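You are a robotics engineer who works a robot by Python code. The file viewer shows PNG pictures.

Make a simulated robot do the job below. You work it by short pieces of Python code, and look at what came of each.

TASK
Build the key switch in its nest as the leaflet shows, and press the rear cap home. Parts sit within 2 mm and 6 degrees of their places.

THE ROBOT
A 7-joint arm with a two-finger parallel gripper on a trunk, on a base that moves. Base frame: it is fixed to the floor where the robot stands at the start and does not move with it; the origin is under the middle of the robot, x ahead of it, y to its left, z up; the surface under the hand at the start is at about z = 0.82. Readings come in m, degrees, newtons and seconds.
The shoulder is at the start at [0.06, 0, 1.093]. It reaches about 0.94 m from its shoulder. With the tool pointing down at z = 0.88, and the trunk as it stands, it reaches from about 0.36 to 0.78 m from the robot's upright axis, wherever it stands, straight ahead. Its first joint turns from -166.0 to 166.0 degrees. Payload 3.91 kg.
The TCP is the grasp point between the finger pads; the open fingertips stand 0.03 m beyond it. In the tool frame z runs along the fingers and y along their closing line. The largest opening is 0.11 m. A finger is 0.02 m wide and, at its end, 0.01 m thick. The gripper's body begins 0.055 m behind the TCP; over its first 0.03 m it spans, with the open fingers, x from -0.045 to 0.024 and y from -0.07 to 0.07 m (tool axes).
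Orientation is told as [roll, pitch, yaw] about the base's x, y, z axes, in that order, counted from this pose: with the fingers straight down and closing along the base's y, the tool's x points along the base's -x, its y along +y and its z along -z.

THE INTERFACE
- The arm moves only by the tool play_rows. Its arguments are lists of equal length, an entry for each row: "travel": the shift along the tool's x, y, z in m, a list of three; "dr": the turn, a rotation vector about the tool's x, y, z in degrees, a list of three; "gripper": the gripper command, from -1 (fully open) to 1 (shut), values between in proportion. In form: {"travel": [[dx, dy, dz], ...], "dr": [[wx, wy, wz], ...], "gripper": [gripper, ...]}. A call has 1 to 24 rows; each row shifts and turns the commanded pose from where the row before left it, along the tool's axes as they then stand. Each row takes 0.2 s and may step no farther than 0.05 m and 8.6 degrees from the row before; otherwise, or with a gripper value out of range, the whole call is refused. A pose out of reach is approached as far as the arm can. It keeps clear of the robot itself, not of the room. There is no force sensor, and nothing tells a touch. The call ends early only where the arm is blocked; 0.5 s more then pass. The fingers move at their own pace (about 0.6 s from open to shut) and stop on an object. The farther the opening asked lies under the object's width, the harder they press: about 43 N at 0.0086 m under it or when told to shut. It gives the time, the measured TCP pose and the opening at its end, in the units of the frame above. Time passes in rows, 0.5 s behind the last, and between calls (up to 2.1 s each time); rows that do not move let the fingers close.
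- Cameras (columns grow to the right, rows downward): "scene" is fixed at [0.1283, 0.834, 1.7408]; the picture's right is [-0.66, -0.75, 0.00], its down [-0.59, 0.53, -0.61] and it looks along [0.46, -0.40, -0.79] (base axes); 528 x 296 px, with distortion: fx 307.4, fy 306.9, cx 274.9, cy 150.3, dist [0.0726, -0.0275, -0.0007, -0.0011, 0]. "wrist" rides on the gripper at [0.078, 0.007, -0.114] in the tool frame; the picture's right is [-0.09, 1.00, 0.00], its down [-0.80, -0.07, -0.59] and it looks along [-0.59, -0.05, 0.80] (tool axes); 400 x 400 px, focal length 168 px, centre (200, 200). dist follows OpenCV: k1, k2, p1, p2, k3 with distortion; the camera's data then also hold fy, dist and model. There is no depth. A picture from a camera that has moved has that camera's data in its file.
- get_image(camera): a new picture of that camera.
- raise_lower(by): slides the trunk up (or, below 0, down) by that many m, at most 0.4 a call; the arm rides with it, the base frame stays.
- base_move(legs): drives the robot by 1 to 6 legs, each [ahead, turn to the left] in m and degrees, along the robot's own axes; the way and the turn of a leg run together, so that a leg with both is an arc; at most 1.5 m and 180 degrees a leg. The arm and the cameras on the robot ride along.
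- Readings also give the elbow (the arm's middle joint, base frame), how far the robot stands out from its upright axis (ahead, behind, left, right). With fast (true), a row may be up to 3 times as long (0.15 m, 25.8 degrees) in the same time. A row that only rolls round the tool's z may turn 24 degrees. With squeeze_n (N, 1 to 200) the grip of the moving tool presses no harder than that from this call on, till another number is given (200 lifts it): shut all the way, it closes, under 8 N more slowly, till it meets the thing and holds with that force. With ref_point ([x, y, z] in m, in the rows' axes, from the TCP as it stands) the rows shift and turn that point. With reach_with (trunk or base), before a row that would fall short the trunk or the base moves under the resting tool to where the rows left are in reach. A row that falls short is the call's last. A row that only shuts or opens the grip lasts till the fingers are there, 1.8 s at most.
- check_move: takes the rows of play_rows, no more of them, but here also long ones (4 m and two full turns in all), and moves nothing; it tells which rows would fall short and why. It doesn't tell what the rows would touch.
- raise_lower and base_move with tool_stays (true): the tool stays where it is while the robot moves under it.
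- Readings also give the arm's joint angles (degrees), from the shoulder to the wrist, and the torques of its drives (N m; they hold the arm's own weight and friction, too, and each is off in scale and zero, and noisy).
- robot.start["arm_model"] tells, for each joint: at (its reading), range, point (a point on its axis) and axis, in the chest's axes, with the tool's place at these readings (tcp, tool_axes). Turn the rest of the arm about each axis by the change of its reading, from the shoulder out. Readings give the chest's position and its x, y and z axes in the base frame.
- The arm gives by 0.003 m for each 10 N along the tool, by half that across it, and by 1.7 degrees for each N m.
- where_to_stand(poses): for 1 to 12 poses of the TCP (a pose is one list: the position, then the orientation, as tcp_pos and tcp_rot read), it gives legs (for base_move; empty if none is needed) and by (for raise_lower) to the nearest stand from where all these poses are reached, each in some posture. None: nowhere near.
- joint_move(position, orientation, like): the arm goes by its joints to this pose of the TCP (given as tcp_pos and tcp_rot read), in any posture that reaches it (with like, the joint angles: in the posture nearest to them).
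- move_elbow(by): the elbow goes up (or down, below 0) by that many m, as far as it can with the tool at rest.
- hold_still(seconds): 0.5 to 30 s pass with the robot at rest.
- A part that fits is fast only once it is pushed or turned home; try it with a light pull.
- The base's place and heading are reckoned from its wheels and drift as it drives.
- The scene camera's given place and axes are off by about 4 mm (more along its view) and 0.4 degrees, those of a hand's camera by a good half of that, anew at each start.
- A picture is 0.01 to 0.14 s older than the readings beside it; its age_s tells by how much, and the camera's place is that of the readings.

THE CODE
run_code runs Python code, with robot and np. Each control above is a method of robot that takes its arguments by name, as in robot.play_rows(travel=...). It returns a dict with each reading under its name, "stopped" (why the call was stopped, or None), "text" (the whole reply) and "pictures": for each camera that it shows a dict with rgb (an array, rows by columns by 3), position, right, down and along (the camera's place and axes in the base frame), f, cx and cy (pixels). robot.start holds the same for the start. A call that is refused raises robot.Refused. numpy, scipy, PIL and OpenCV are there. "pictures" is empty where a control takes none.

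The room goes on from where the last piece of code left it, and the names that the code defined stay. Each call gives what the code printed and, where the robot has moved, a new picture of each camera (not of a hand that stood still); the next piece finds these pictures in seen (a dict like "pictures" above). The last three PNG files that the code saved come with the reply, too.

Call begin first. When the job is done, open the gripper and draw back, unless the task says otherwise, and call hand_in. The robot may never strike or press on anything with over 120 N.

Request:
begin()

```text
The code runs in /workdir/runs/start0.
time: 0.0
tcp_pos: [0.479, -0.0475, 1.174]
tcp_rot: [0.0, 0.0, 0.1]
width: 0.1097
joint angles: [-27.2, 7.9, -37.2, 104.1, 5.1, 69.7, -11.5]
joint torques: [0.44, -9.83, -0.9, -7.72, -0.03, -0.04, -0.03]
elbow: [0.1408, 0.0181, 1.4628]
trunk travel left (down, up): [-0.538, 0.072]
robot x, y, heading: [0.0004, 0.0037, -0.1]
stands out: [0.524, 0.25, 0.262, 0.258]
chest position: [-0.0001, 0.0002, 1.092]
chest axes: [[1.0, 0.0, 0.0], [0.0, 1.0, -0.0001], [0.0, 0.0001, 1.0]]
at 0 s; pictures: scene, wrist
```

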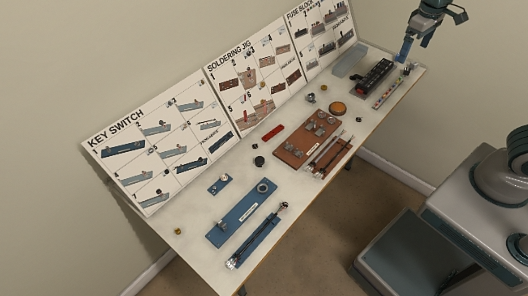

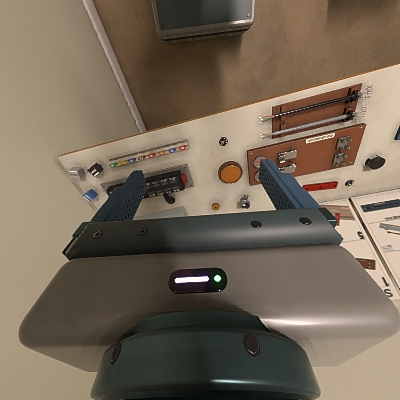

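```python
from PIL import Image
import cv2, json
s=robot.start
print({k:(v if k!='pictures' else None) for k,v in s.items()})
for k,p in s['pictures'].items():
    print(k,{a:b for a,b in p.items() if a!='rgb'})
im=Image.fromarray(s['pictures']['scene']['rgb'])
im.resize((1584,888),Image.LANCZOS).save('scene_big.png')
im.crop((70,60,310,290)).resize((1200,1150),Image.LANCZOS).save('scene_crop.png')
```

```text
{'stopped': None, 'text': 'time: 0.0\ntcp_pos: [0.479, -0.0475, 1.174]\ntcp_rot: [0.0, 0.0, 0.1]\nwidth: 0.1097\njoint angles: [-27.2, 7.9, -37.2, 104.1, 5.1, 69.7, -11.5]\njoint torques: [0.44, -9.83, -0.9, -7.72, -0.03, -0.04, -0.03]\nelbow: [0.1408, 0.0181, 1.4628]\ntrunk travel left (down, up): [-0.538, 0.072]\nrobot x, y, heading: [0.0004, 0.0037, -0.1]\nstands out: [0.524, 0.25, 0.262, 0.258]\nchest position: [-0.0001, 0.0002, 1.092]\nchest axes: [[1.0, 0.0, 0.0], [0.0, 1.0, -0.0001], [0.0, 0.0001, 1.0]]', 'time': 0.0, 'tcp_pos': [0.479, -0.0475, 1.174], 'tcp_rot': [0.0, 0.0, 0.1], 'width': 0.1097, 'joint angles': [-27.2, 7.9, -37.2, 104.1, 5.1, 69.7, -11.5], 'joint torques': [0.44, -9.83, -0.9, -7.72, -0.03, -0.04, -0.03], 'elbow': [0.1408, 0.0181, 1.4628], 'trunk travel left (down, up)': [-0.538, 0.072], 'robot x, y, heading': [0.0004, 0.0037, -0.1], 'stands out': [0.524, 0.25, 0.262, 0.258], 'chest position': [-0.0001, 0.0002, 1.092], 'chest axes': [[1.0, 0.0, 0.0], [0.0, 1.0, -0.0001], [0.0, 0.0001, 1.0]], 'pictures': None, 'arm_model': {'at': [-27.21, 7.88, -37.18, 104.09, 5.07, 69.68, -11.47], 'range': [[-164.0, 164.0], [-84.0, 118.0], [-147.0, 147.0], [2.0, 147.0], [-164.0, 164.0], [-115.0, 115.0], [-172.0, 172.0]], 'point': [[0.06, -0.0001, -0.1599], [0.06, -0.0001, 0.0001], [0.0739, 0.0071, 0.113], [0.1433, 0.0171, 0.3723], [0.2597, -0.0032, 0.3688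], [0.4784, -0.0475, 0.2861], [0.4784, -0.0475, 0.2161]], 'axis': [[0.0, 0.0001, -1.0], [-0.4572, 0.8893, 0.0], [0.122, 0.0627, 0.9906], [0.168, 0.9823, -0.0828], [0.9191, -0.1865, -0.3472], [0.1989, 0.98, 0.0001], [0.0002, 0.0, -1.0]], 'slides': [False, False, False, False, False, False, False], 'tcp': [0.4785, -0.0475, 0.0811], 'tool_axes': [[-1.0, 0.0, -0.0002], [0.0, 1.0, 0.0], [0.0002, 0.0, -1.0]]}}
scene {'position': array([0.1283, 0.834 , 1.7408]), 'right': array([-0.6622, -0.7494,  0.    ]), 'down': array([-0.5944,  0.5252, -0.609 ]), 'along': array([ 0.4563, -0.4032, -0.7932]), 'f': 307.4, 'cx': 274.9, 'cy': 150.3, 'fy': 306.9, 'dist': array([ 0.0726, -0.0275, -0.0007, -0.0011,  0.    ]), 'model': 'radial', 'age_s': 0.119}
wrist {'position': array([ 0.4018, -0.0416,  1.2875]), 'right': array([ 8.95e-02,  9.96e-01, -2.00e-04]), 'down': array([ 0.8015, -0.0719,  0.5937]), 'along': array([ 0.5912, -0.0532, -0.8048]), 'f': 168.4, 'cx': 200.0, 'cy': 200.0, 'age_s': 0.015}
at 0 s; pictures: scene_big.png, scene_crop.png
```

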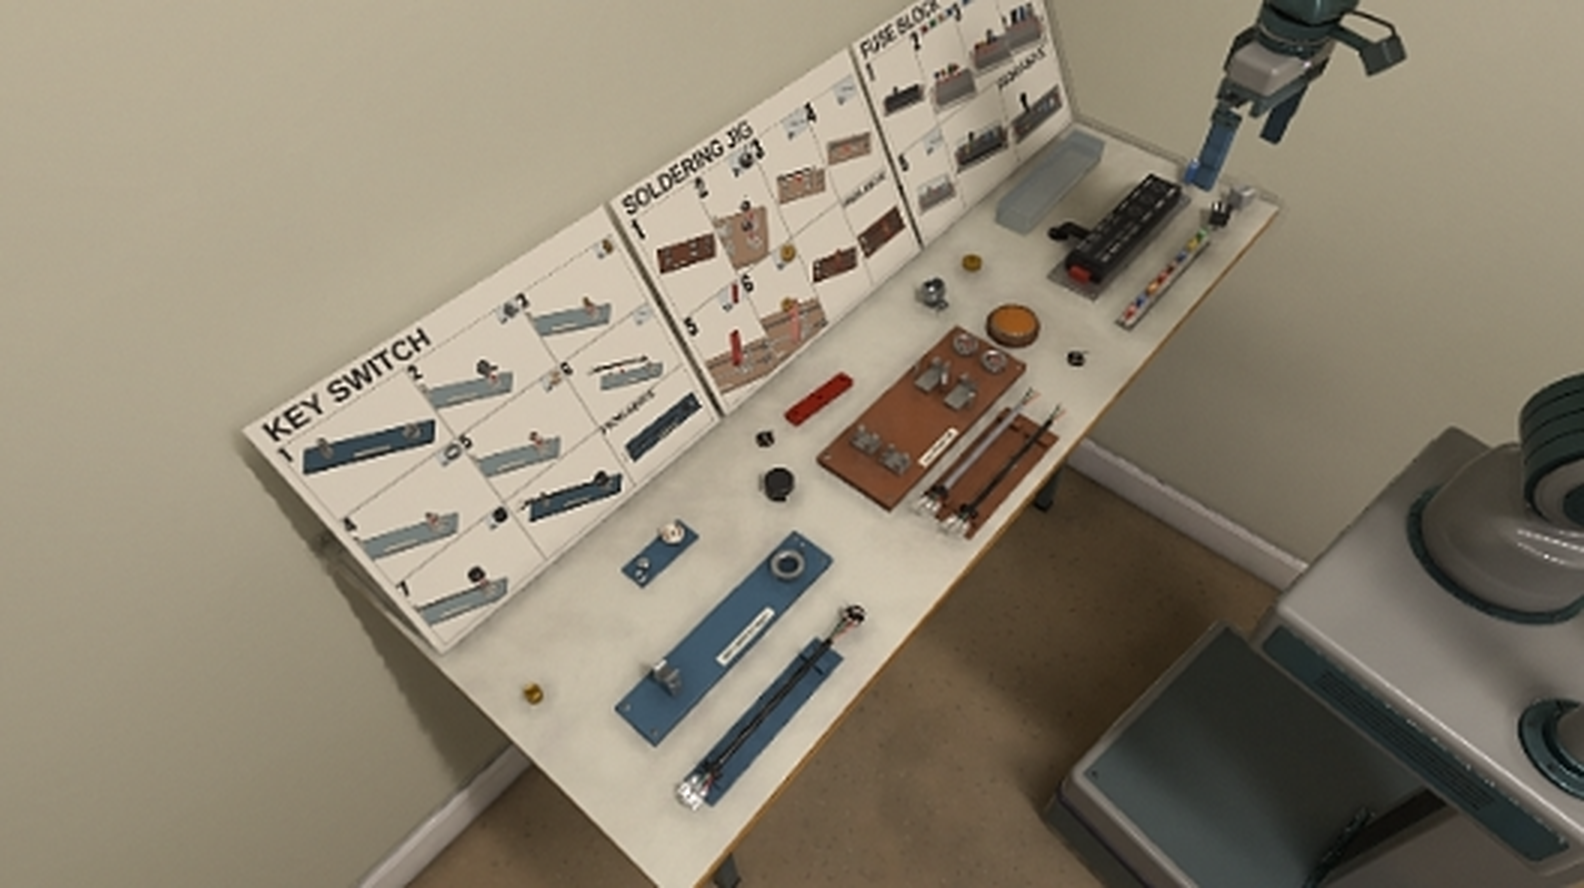

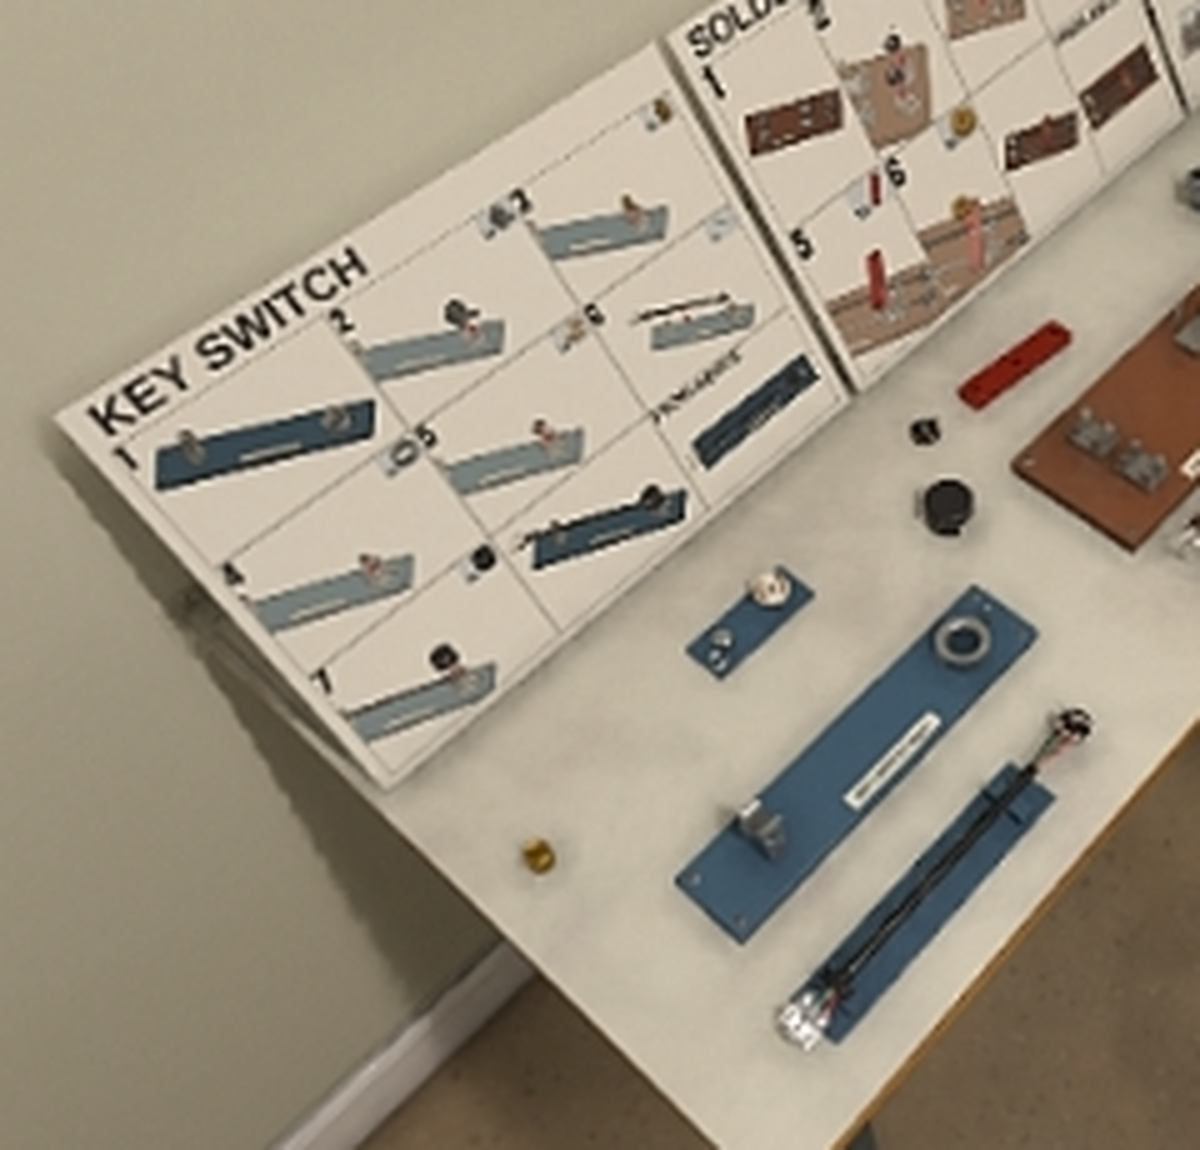

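```python
from scipy.spatial.transform import Rotation as Rot
def ray(p,u,v):
    if 'dist' in p and p['dist'] is not None:
        K=np.array([[p['f'],0,p['cx']],[0,p.get('fy',p['f']),p['cy']],[0,0,1]])
        x,y=cv2.undistortPoints(np.array([[[u,v]]],float),K,np.array(p['dist'],float))[0,0]
    else:
        x=(u-p['cx'])/p['f'];y=(v-p['cy'])/p['f']
    d=x*np.array(p['right'])+y*np.array(p['down'])+np.array(p['along'])
    return np.array(p['position']),d/np.linalg.norm(d)
def onz(p,u,v,z=0.82):
    o,d=ray(p,u,v); return o+d*(z-o[2])/d[2]
def proj(p,X):
    X=np.atleast_2d(np.array(X,float))-np.array(p['position'])
    c=np.stack([X@np.array(p['right']),X@np.array(p['down']),X@np.array(p['along'])],1)
    K=np.array([[p['f'],0,p['cx']],[0,p.get('fy',p['f']),p['cy']],[0,0,1]])
    d=np.array(p['dist'],float) if 'dist' in p else np.zeros(5)
    return cv2.projectPoints(c,np.zeros(3),np.zeros(3),K,d)[0][:,0]
S=s['pictures']['scene']
for n,(u,v) in dict(brass=(533,692),nest=(787,565),clip=(665,675),cap=(778,484),small=(765,438),disc=(672,533),spr=(643,570),cabend=(852,614),plug=(692,792),housing=(933,292),brass2=(972,262),orange=(1013,325),blk=(1076,358),tabl=(690,885),tabr=(1280,208),leafbl=(443,652),leafbr=(720,415),leaf2=(922,245),leaf3=(1075,120)).items():
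    print(n,onz(S,u/3,v/3).round(3))
```

```text
brass [0.621 0.802 0.82 ]
nest [0.563 0.508 0.82 ]
clip [0.546 0.69  0.82 ]
cap [0.658 0.443 0.82 ]
small [0.724 0.409 0.82 ]
disc [0.685 0.581 0.82 ]
spr [0.667 0.635 0.82 ]
cabend [0.467 0.494 0.82 ]
plug [0.429 0.74  0.82 ]
housing [0.772 0.056 0.82 ]
brass2 [ 0.779 -0.033  0.82 ]
orange [0.65  0.021 0.82 ]
blk [0.551 0.005 0.82 ]
tabl [0.364 0.79  0.82 ]
tabr [ 0.547 -0.473  0.82 ]
leafbl [0.724 0.849 0.82 ]
leafbr [0.792 0.429 0.82 ]
leaf2 [ 0.855 -0.005  0.82 ]
leaf3 [ 0.909 -0.427  0.82 ]
at 0 s; pictures: none, as the robot has not moved
```

```python
R0=np.diag([-1.,1,-1])
def Rrpy(r): return Rot.from_euler('xyz',r,degrees=True).as_matrix()@R0
def rpy(R): return Rot.from_matrix(R@R0).as_euler('xyz',degrees=True)
ST={'r':robot.start,'g':-1.0}
def upd(r):
    ST['r']=r; return r
def pose():
    r=ST['r']; return np.array(r['tcp_pos']),Rrpy(r['tcp_rot'])
def show(r=None):
    r=r or ST['r']
    print('t',r['time'],'pos',r['tcp_pos'],'rot',r['tcp_rot'],'w',r['width'],'stop',r['stopped'],'q',r['joint angles'],'tau',r['joint torques'])
r=upd(robot.base_move(legs=[[0,90],[0.36,0],[0,-82]]))
print(r['text'])
```

```text
time: 10.5
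tcp_pos: [0.0634, 0.8208, 1.174]
tcp_rot: [0.0, 0.0, 88.8]
width: 0.1097
joint angles: [-27.2, 7.9, -37.1, 104.1, 5.1, 69.7, -11.5]
joint torques: [0.43, -9.91, -0.93, -7.88, -0.02, -0.07, -0.01]
elbow: [-0.0103, 0.4886, 1.4654]
trunk travel left (down, up): [-0.538, 0.072]
robot x, y, heading: [0.0069, 0.3427, 88.8]
stands out: [0.525, 0.259, 0.262, 0.258]
chest position: [0.0058, 0.3436, 1.0917]
chest axes: [[0.0215, 0.9998, 0.0], [-0.9998, 0.0215, -0.0001], [-0.0001, 0.0, 1.0]]
stopped in leg 2: the robot was blocked (the scanner: something stands in the base's way); the commanded pose is now the measured one
at 10 s; pictures: scene, wrist
```

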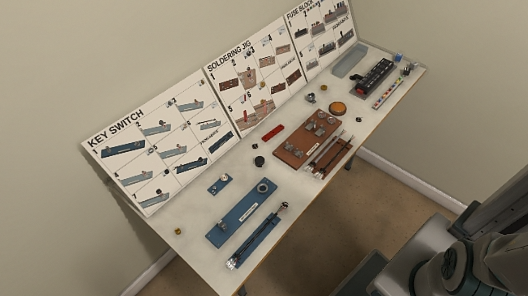

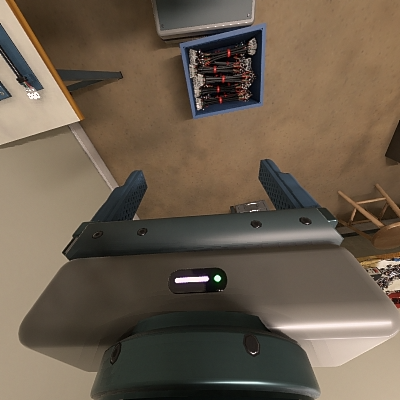

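```python
W=seen['wrist']
Image.fromarray(W['rgb']).crop((100,0,340,160)).resize((1440,960),Image.LANCZOS).save('a.png')
for n,(u,v) in dict(b1=(160,38),b2=(252,25),c1=(180,44),c2=(265,26),c3=(193,117),c4=(263,104),leg=(122,75)).items():
    print(n,[onz(W,u,v,z).round(3) for z in (0,0.15,0.25)])
```

```text
b1 [array([0.259, 0.554, 0.   ]), array([0.235, 0.576, 0.15 ]), array([0.219, 0.59 , 0.25 ])]
b2 [array([-0.245,  0.558,  0.   ]), array([-0.21 ,  0.579,  0.15 ]), array([-0.187,  0.594,  0.25 ])]
c1 [array([0.153, 0.59 , 0.   ]), array([0.141, 0.608, 0.15 ]), array([0.134, 0.62 , 0.25 ])]
c2 [array([-0.315,  0.569,  0.   ]), array([-0.272,  0.59 ,  0.15 ]), array([-0.243,  0.603,  0.25 ])]
c3 [array([0.13, 0.97, 0.  ]), array([0.121, 0.944, 0.15 ]), array([0.115, 0.926, 0.25 ])]
c4 [array([-0.346,  0.943,  0.   ]), array([-0.299,  0.919,  0.15 ]), array([-0.268,  0.904,  0.25 ])]
leg [array([ 0.532,  0.69 , -0.   ]), array([0.476, 0.696, 0.15 ]), array([0.439, 0.7  , 0.25 ])]
at 10 s; pictures: a.png
```

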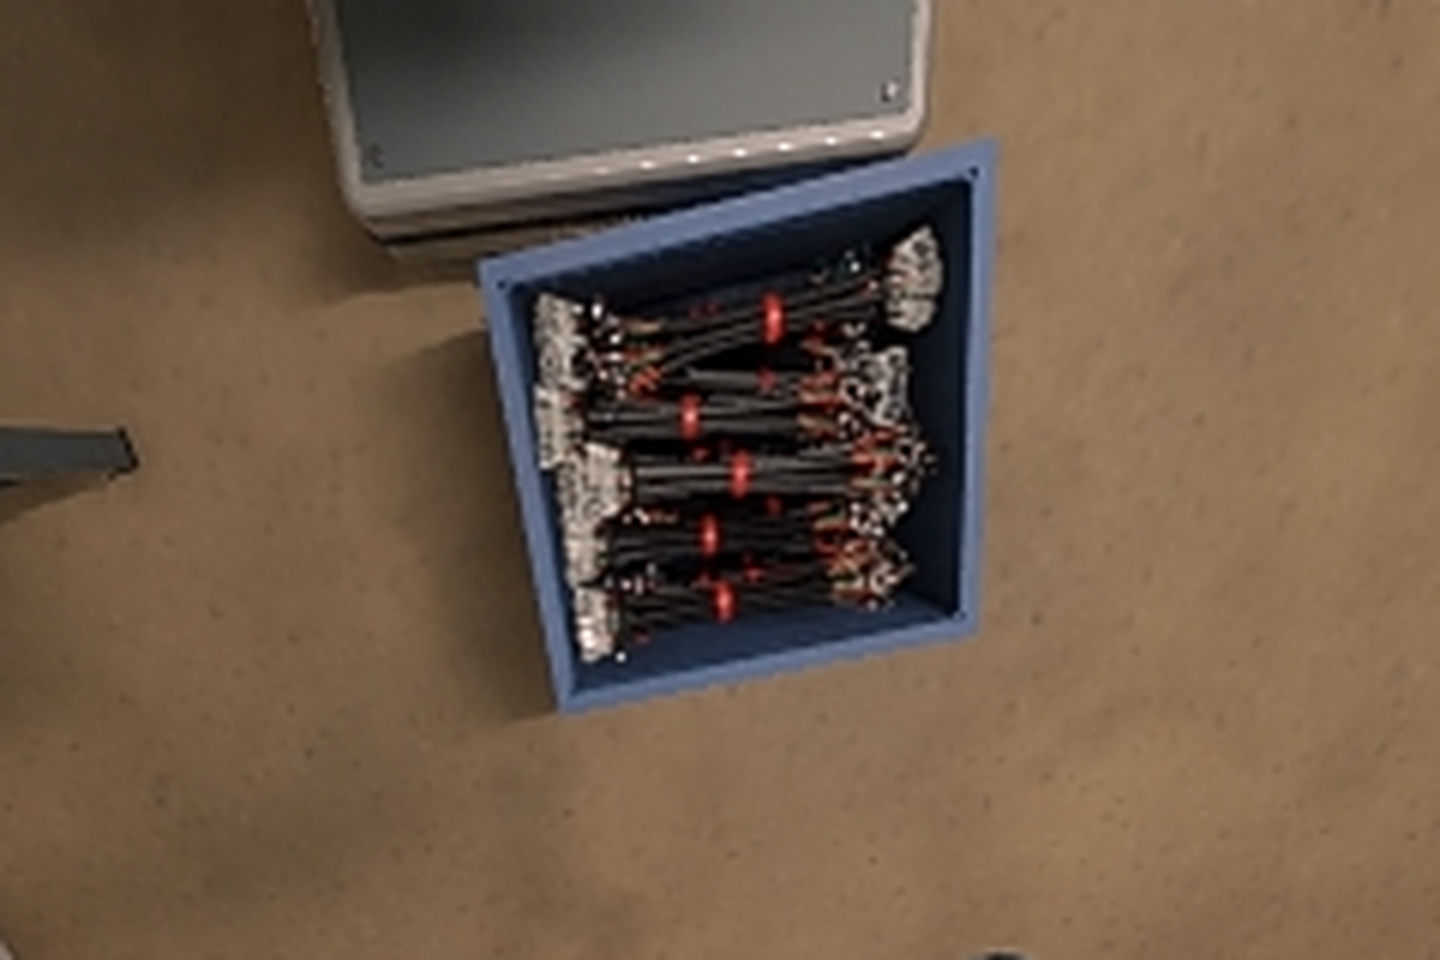

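```python
r=upd(robot.base_move(legs=[[-0.135,0]])); print(r['text'])
if r['stopped'] is None:
    r=upd(robot.base_move(legs=[[0,-64],[0.11,0]])); print(r['text'])
```

```text
time: 12.1
tcp_pos: [0.0633, 0.6829, 1.1733]
tcp_rot: [0.0, 0.0, 88.6]
width: 0.1097
joint angles: [-27.2, 7.9, -37.1, 104.1, 5.1, 69.7, -11.5]
joint torques: [0.43, -10.19, -0.93, -7.87, -0.03, -0.08, -0.01]
elbow: [-0.0088, 0.3532, 1.4645]
trunk travel left (down, up): [-0.538, 0.072]
robot x, y, heading: [0.0068, 0.2085, 88.8]
stands out: [0.524, 0.257, 0.262, 0.258]
chest position: [0.0031, 0.2056, 1.0926]
chest axes: [[0.0239, 0.9997, 0.0003], [-0.9997, 0.0239, -0.0001], [-0.0001, -0.0003, 1.0]]
time: 16.4
tcp_pos: [0.5601, 0.3947, 1.1738]
tcp_rot: [0.0, 0.0, 23.4]
width: 0.1097
joint angles: [-27.1, 7.8, -37.1, 104.1, 5.0, 69.7, -11.4]
joint torques: [0.2, -9.86, -0.89, -7.75, 0.0, -0.03, -0.04]
elbow: [0.2248, 0.3193, 1.4663]
trunk travel left (down, up): [-0.538, 0.072]
robot x, y, heading: [0.0969, 0.2472, 23.5]
stands out: [0.525, 0.252, 0.262, 0.258]
chest position: [0.1007, 0.2491, 1.0923]
chest axes: [[0.918, 0.3967, -0.0005], [-0.3967, 0.918, -0.0001], [0.0004, 0.0002, 1.0]]
at 16 s; pictures: scene, wrist
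```

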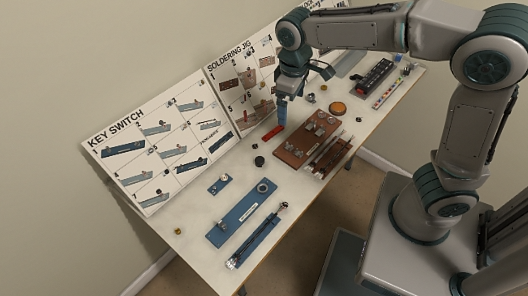

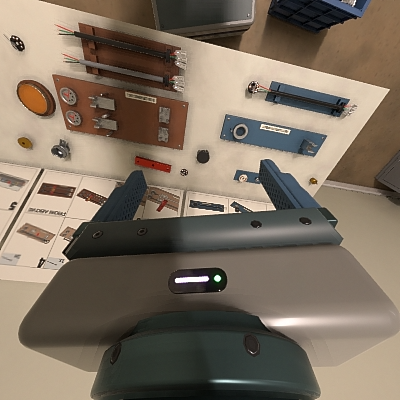

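```python
bl=onz(S,443/3,652/3); br=onz(S,720/3,415/3)
ex=(br-bl)/np.linalg.norm(br-bl)
def onplane(p,u,v,P0,n):
    o,d=ray(p,u,v); return o+d*((P0-o)@n)/(d@n)
tl=onplane(S,243/3,430/3,bl,ex); tr=onplane(S,608/3,205/3,br,ex)
print(bl,br,tl,tr,np.linalg.norm(tl-bl),np.linalg.norm(tr-br),np.linalg.norm(br-bl))
# camera in the tool frame
P,R=pose(); W=seen['wrist']
CT=R.T@(W['position']-P); CR=R.T@np.stack([W['right'],W['down'],W['along']],1)
print(CT,CR)
def rows_to(P0,Ra,P1,Rb,step=0.03,astep=6.0,n=None):
    rv=Rot.from_matrix(Ra.T@Rb).as_rotvec()
    if n is None: n=int(max(1,np.ceil(np.linalg.norm(P1-P0)/step),np.ceil(np.degrees(np.linalg.norm(rv))/astep)))
    tr=[];dr=[]
    for i in range(n):
        Ri=Ra@Rot.from_rotvec(rv*i/n).as_matrix()
        tr.append((Ri.T@(P1-P0)/n).tolist()); dr.append(np.degrees(rv/n).tolist())
    return tr,dr
def chk(P1,Rb):
    P0,Ra=pose(); tr,dr=rows_to(P0,Ra,np.array(P1,float),Rb,n=12)
    r=robot.check_move(travel=tr,dr=dr,gripper=[ST['g']]*len(tr)); print(r['text'])
def goto(P1,Rb=None,g=None,step=0.03,astep=6.0,quiet=False,**kw):
    P0,Ra=pose()
    if Rb is None: Rb=Ra
    if g is not None: ST['g']=g
    tr,dr=rows_to(P0,Ra,np.array(P1,float),Rb,step,astep)
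    for i in range(0,len(tr),24):
        r=upd(robot.play_rows(travel=tr[i:i+24],dr=dr[i:i+24],gripper=[ST['g']]*len(tr[i:i+24]),**kw))
        if r['stopped']: print('STOP',r['text']); break
    if not quiet: show()
    return r
```

```text
[0.72420477 0.84934684 0.82      ] [0.79184573 0.42871179 0.82      ] [0.87278105 0.87323891 1.07845426] [0.92836132 0.45066442 1.081914  ] 0.2990724775203643 0.29617118376107926 0.42603890701653974
[ 0.07615087  0.00582199 -0.1138    ] [[-8.76170902e-02 -8.01211442e-01 -5.91882942e-01]
 [ 9.96130155e-01 -7.07154530e-02 -5.16097227e-02]
 [-5.00000000e-04 -5.94100000e-01  8.04300000e-01]]
at 16 s; pictures: none, as the robot has not moved
```

```python
LO=bl.copy(); LX=ex.copy(); LY=((tl-bl)+(tr-br) if False else (np.array([0.87278105,0.87323891,1.07845426])-bl)); LY/=np.linalg.norm(LY); LN=np.cross(LX,LY)
print(LN)
def campose(C,R): return np.array(C)-R@CT
Rl=Rrpy([0,-60,9])
C=LO+LX*0.213+LY*0.13+LN*0.33
Pl=campose(C,Rl); print(C,Pl)
chk(Pl,Rl)
```

```text
[-0.85322477 -0.13720431  0.50317241]
[0.54104072 0.60415644 1.09839108] [0.67689847 0.61977963 1.10743967]
every row is in reach
at 16 s; pictures: scene, wrist
```

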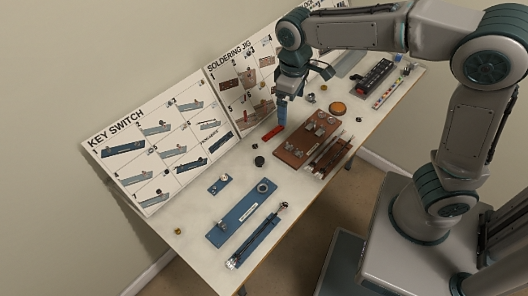

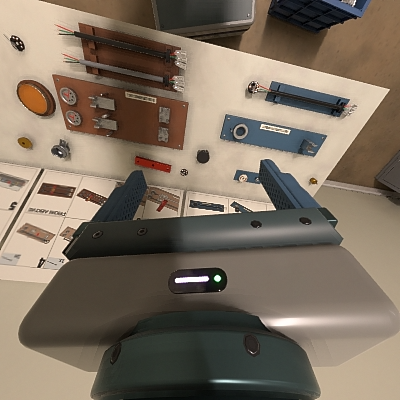

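```python
r=goto(Pl,Rl)
def grab(cam='wrist'):
    r=robot.get_image(camera=cam); return r['pictures'][cam]
def rect(p,O,ax,ay,x0,x1,y0,y1,res,interp=cv2.INTER_CUBIC,img=None):
    xs=np.arange(x0,x1,res); ys=np.arange(y1,y0,-res)
    X,Y=np.meshgrid(xs,ys); Pw=O+X[...,None]*ax+Y[...,None]*ay
    Xc=Pw-p['position']
    if 'dist' in p:
        uv=proj(p,Pw.reshape(-1,3)).reshape(X.shape+(2,)); u=uv[...,0]; v=uv[...,1]
    else:
        z=Xc@p['along']; u=p['cx']+p['f']*(Xc@p['right'])/z; v=p['cy']+p['f']*(Xc@p['down'])/z
    return cv2.remap(p['rgb'] if img is None else img,u.astype('f4'),v.astype('f4'),interp)
def save(a,n): Image.fromarray(np.clip(a,0,255).astype('u1')).save(n)
p=grab(); LP=[p]
save(rect(p,LO,LX,LY,-0.03,0.46,-0.03,0.33,0.0004),'a.png')
```

```text
t 19.0 pos [0.677, 0.6193, 1.108] rot [-0.2, -60.1, 9.0] w 0.1097 stop None q [-65.9, 40.7, -63.5, 109.2, -9.3, -2.6, 51.2] tau [0.15, -14.71, -6.46, -6.24, 0.07, -0.66, 0.0]
at 19 s; pictures: scene, wrist, a.png
```

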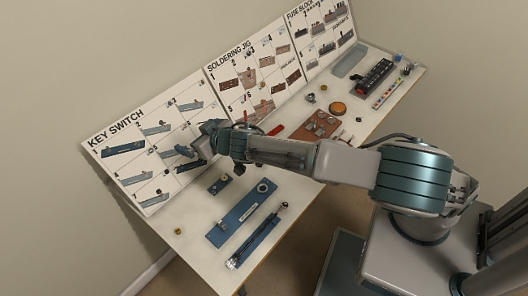

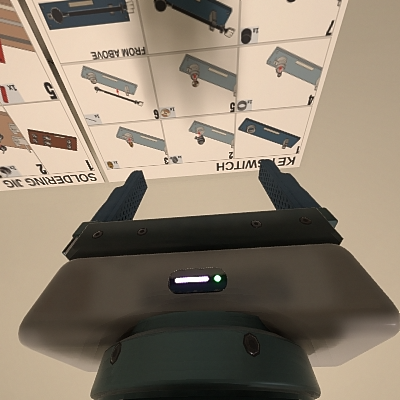

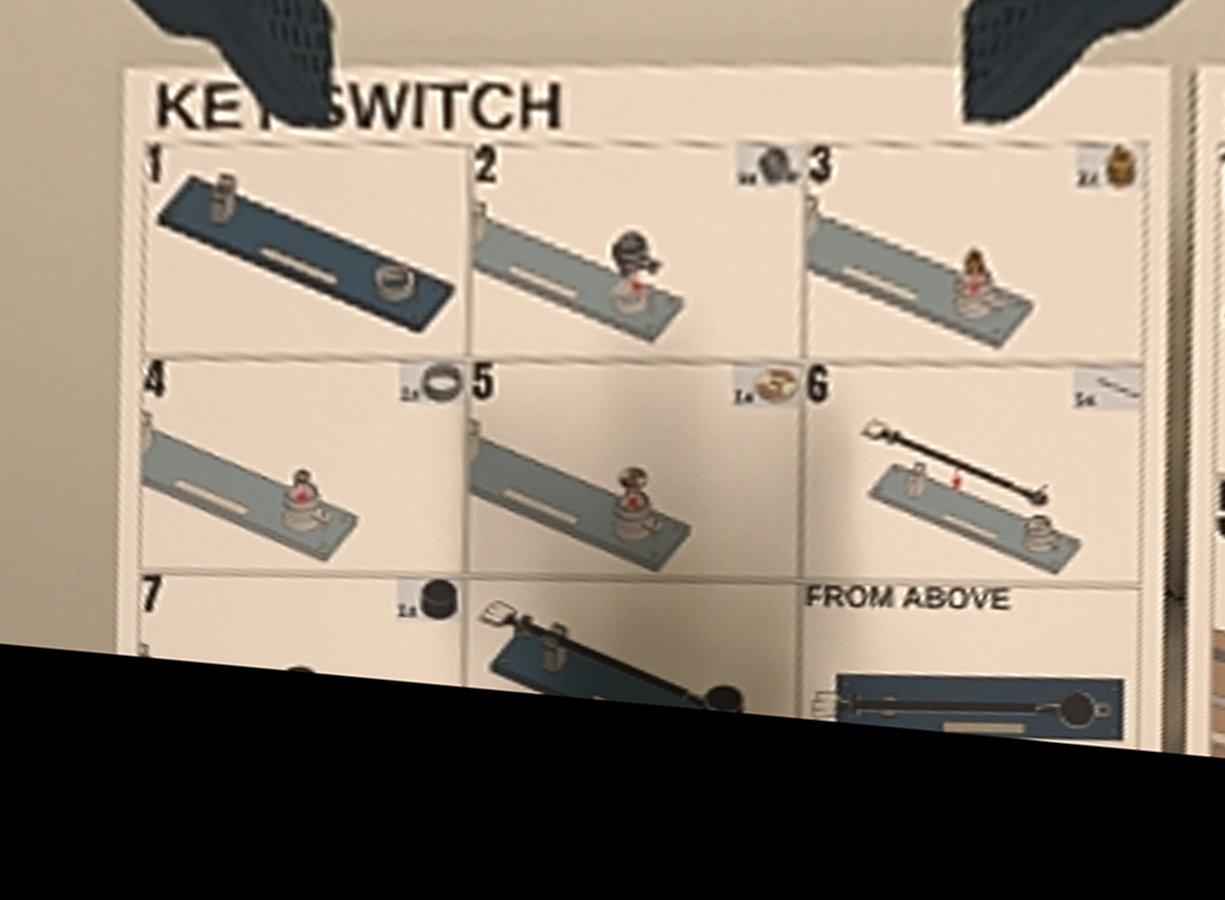

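```python
print(r['elbow'])
Rl2=Rrpy([0,-72,9])
def leafview(x,y,d=0.155,R=Rl2):
    C=LO+LX*x+LY*y+LN*d
    return goto(campose(C,R),R)
r=leafview(0.29,0.175); print(r['elbow'])
p=grab(); LP.append(p)
save(rect(p,LO,LX,LY,0.15,0.44,0.17,0.29,0.0002),'a.png')
r=leafview(0.29,0.09); print(r['elbow'])
p=grab(); LP.append(p)
save(rect(p,LO,LX,LY,0.15,0.44,0.085,0.205,0.0002),'b.png')
```

```text
[0.1943, 0.5328, 1.3703]
t 20.8 pos [0.8537, 0.571, 1.088] rot [-0.1, -71.8, 9.3] w 0.1097 stop None q [-37.6, 54.6, -53.9, 89.0, -8.6, -16.6, 51.0] tau [0.05, -21.36, -7.78, -5.67, 0.31, -0.88, -0.01]
[0.3422, 0.542, 1.294]
t 21.8 pos [0.8161, 0.5628, 1.0098] rot [1.0, -72.1, 7.9] w 0.1097 stop None q [-43.4, 62.6, -56.9, 98.4, 2.0, -26.4, 50.4] tau [0.57, -20.2, -8.23, -4.36, 0.37, -0.74, 0.05]
[0.3221, 0.579, 1.2495]
at 22 s; pictures: scene, wrist, a.png, b.png
```

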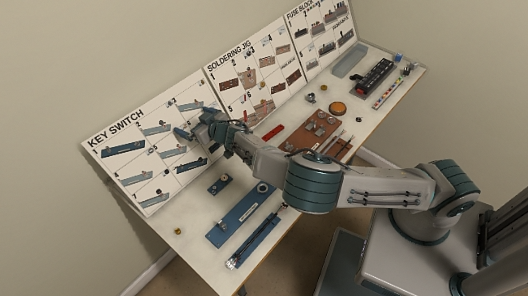

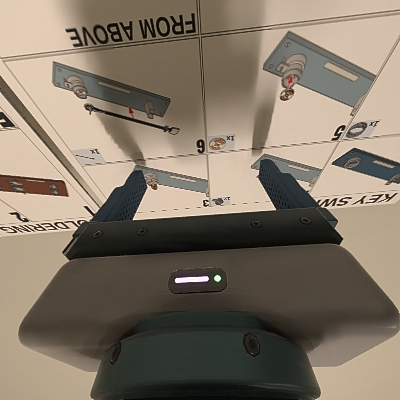

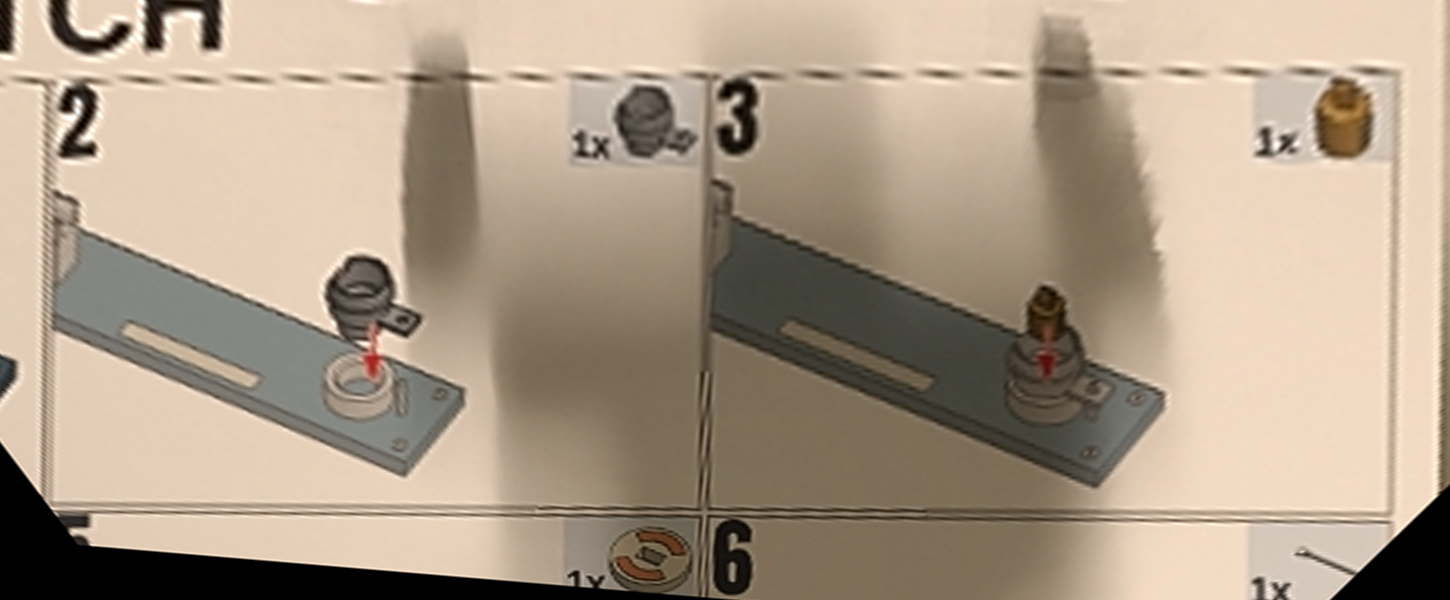

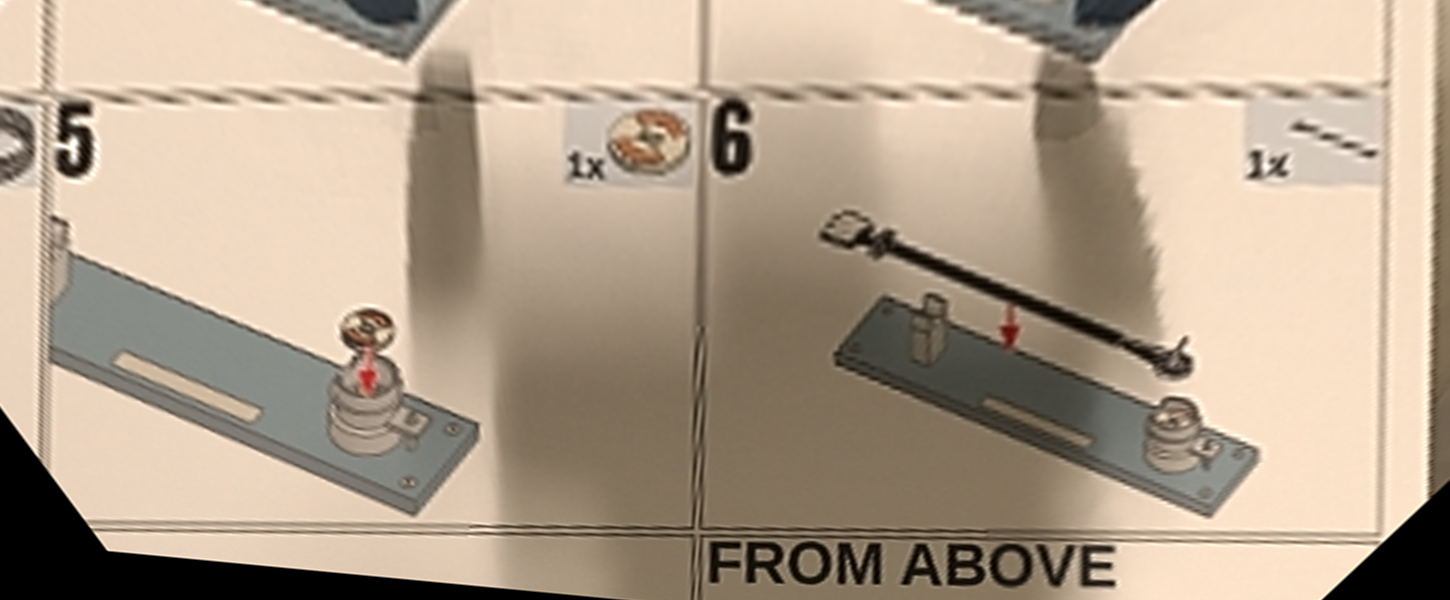

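```python
outs=[]
for (x,y) in [(0.25,0.225),(0.385,0.225),(0.385,0.125),(0.25,0.135)]:
    r=leafview(x,y-0.005,0.15)
    p=grab(); LP.append(p)
    outs.append(rect(p,LO,LX,LY,x-0.05,x+0.05,y-0.035,y+0.055,0.000125)[:720,:800])
save(np.hstack(outs[:2]),'a.png'); save(np.hstack([outs[3],outs[2]]),'b.png')
```

```text
t 23.2 pos [0.8775, 0.6179, 1.1218] rot [-1.3, -71.9, 9.9] w 0.1097 stop None q [-35.6, 55.3, -51.2, 76.3, -5.7, -5.1, 47.3] tau [0.06, -22.71, -6.7, -6.19, 0.03, -0.91, -0.05]
t 24.7 pos [0.8931, 0.4798, 1.1234] rot [0.5, -72.2, 8.8] w 0.1097 stop None q [-22.9, 47.0, -44.7, 87.8, -20.4, -19.4, 49.9] tau [0.03, -20.64, -5.65, -7.26, 0.32, -0.76, 0.03]
t 25.9 pos [0.8519, 0.4726, 1.0361] rot [-0.3, -71.8, 9.5] w 0.1097 stop None q [-28.9, 53.8, -49.1, 99.3, -8.3, -31.8, 45.2] tau [0.84, -20.91, -6.48, -5.69, 0.31, -0.8, 0.02]
t 27.3 pos [0.8327, 0.608, 1.0463] rot [0.6, -72.1, 8.2] w 0.1097 stop None q [-42.4, 59.9, -54.3, 89.5, 7.5, -16.8, 41.7] tau [-0.06, -21.72, -8.17, -5.01, 0.23, -1.03, -0.07]
at 27 s; pictures: scene, wrist, a.png, b.png
```

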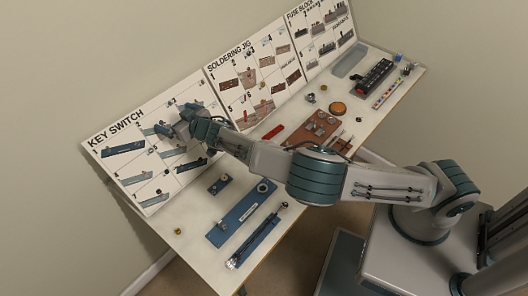

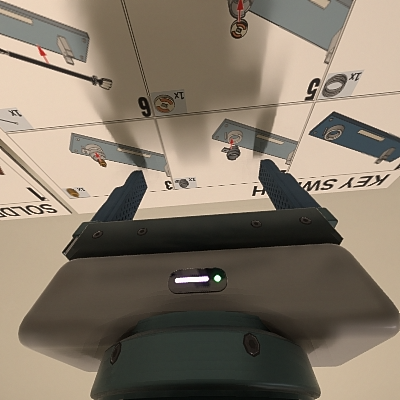

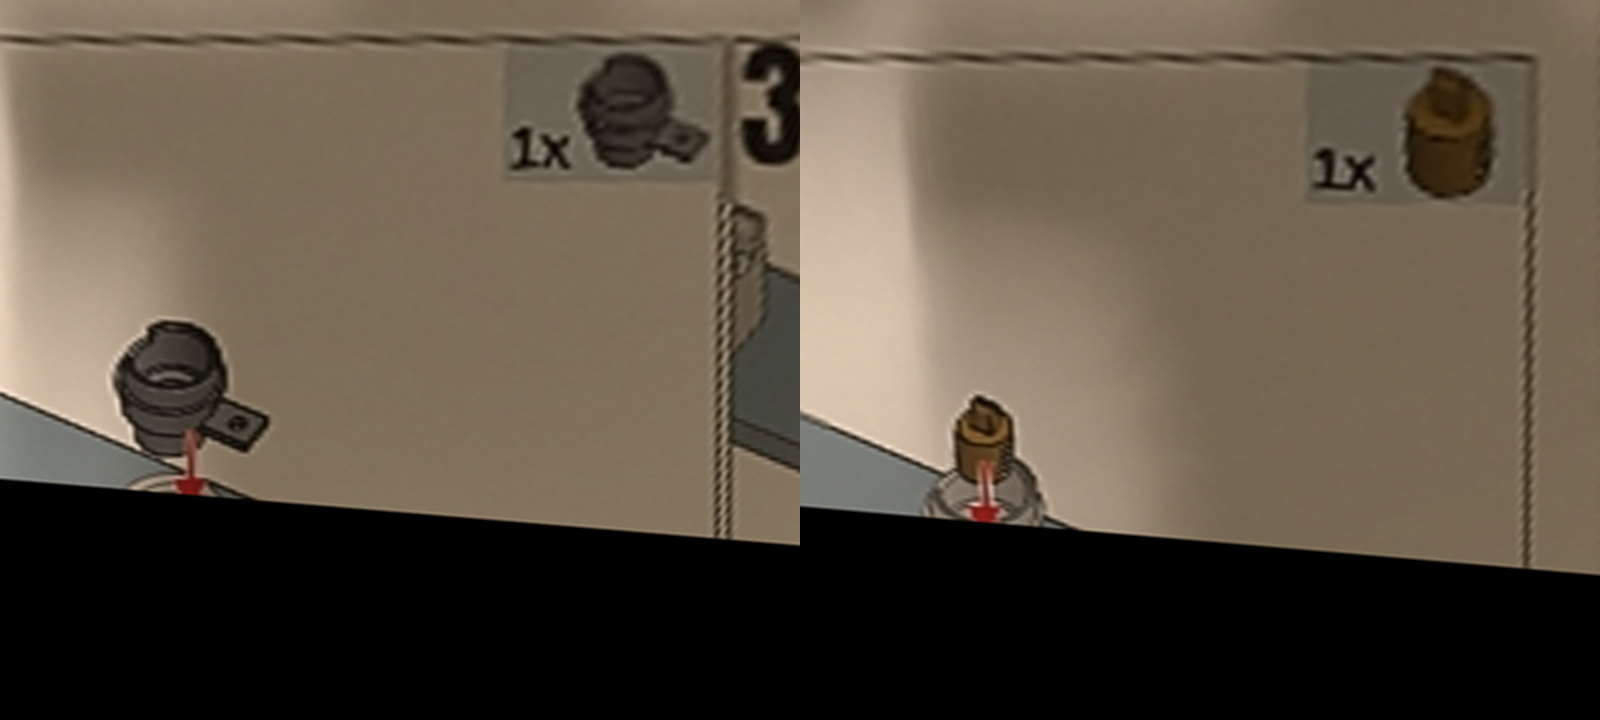

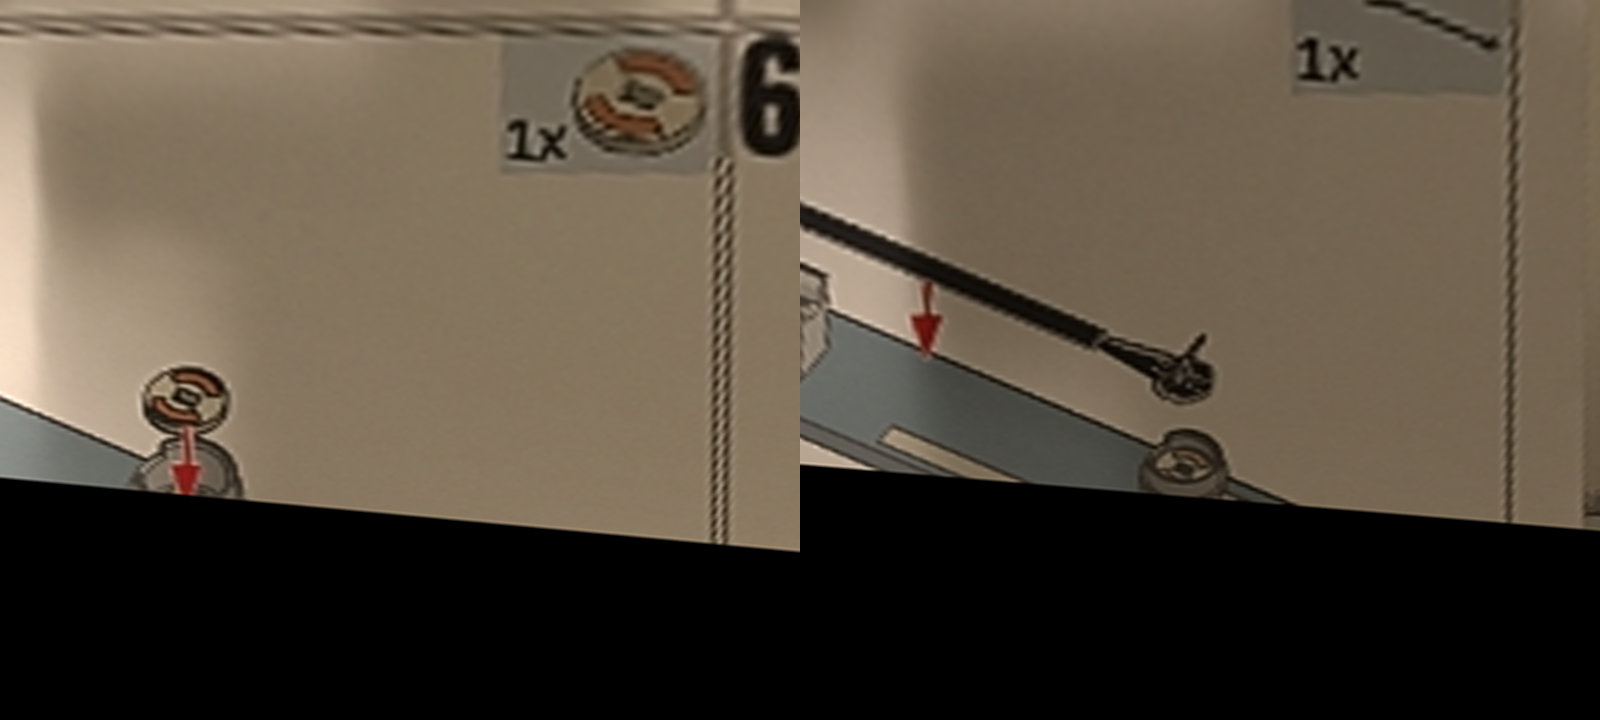

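```python
outs=[]
Rl3=Rrpy([0,-64,9])
r=leafview(0.11,0.105,0.152); p=grab(); LP.append(p); outs.append(rect(p,LO,LX,LY,0.05,0.17,0.10,0.20,0.00015)[:660,:800])
r=leafview(0.11,0.035,0.168,Rl3); p=grab(); LP.append(p); outs.append(rect(p,LO,LX,LY,0.05,0.17,0.01,0.11,0.00015)[:660,:800])
save(np.hstack(outs),'a.png')
r=leafview(0.23,0.035,0.168,Rl3); p=grab(); LP.append(p); save(rect(p,LO,LX,LY,0.15,0.30,0.01,0.11,0.000125),'b.png')
r=leafview(0.37,0.035,0.168,Rl3); p=grab(); LP.append(p); save(rect(p,LO,LX,LY,0.28,0.43,0.01,0.11,0.000125),'c.png')
```

```text
t 28.8 pos [0.7909, 0.7441, 1.0233] rot [0.7, -72.0, 8.5] w 0.1097 stop None q [-53.9, 74.0, -65.7, 75.5, 22.4, -0.3, 45.0] tau [0.44, -23.58, -9.01, -3.48, -0.07, -0.97, -0.04]
t 29.8 pos [0.7518, 0.7337, 0.953] rot [-0.9, -64.2, 9.7] w 0.1097 stop None q [-55.9, 72.7, -58.7, 82.3, 21.5, -1.4, 43.7] tau [0.51, -23.22, -8.82, -3.72, -0.1, -0.97, -0.06]
t 31.0 pos [0.7716, 0.6176, 0.9541] rot [-0.2, -63.9, 9.1] w 0.1097 stop None q [-46.6, 61.9, -50.0, 97.7, 9.1, -18.2, 42.4] tau [-0.26, -21.11, -7.96, -4.22, 0.26, -0.89, -0.03]
t 32.4 pos [0.7906, 0.4806, 0.956] rot [-0.1, -63.9, 9.0] w 0.1097 stop None q [-32.3, 55.4, -45.5, 108.5, -5.3, -33.5, 43.5] tau [0.26, -19.98, -6.53, -3.93, 0.41, -0.86, -0.08]
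at 32 s; pictures: scene, wrist, a.png, b.png, c.png
```

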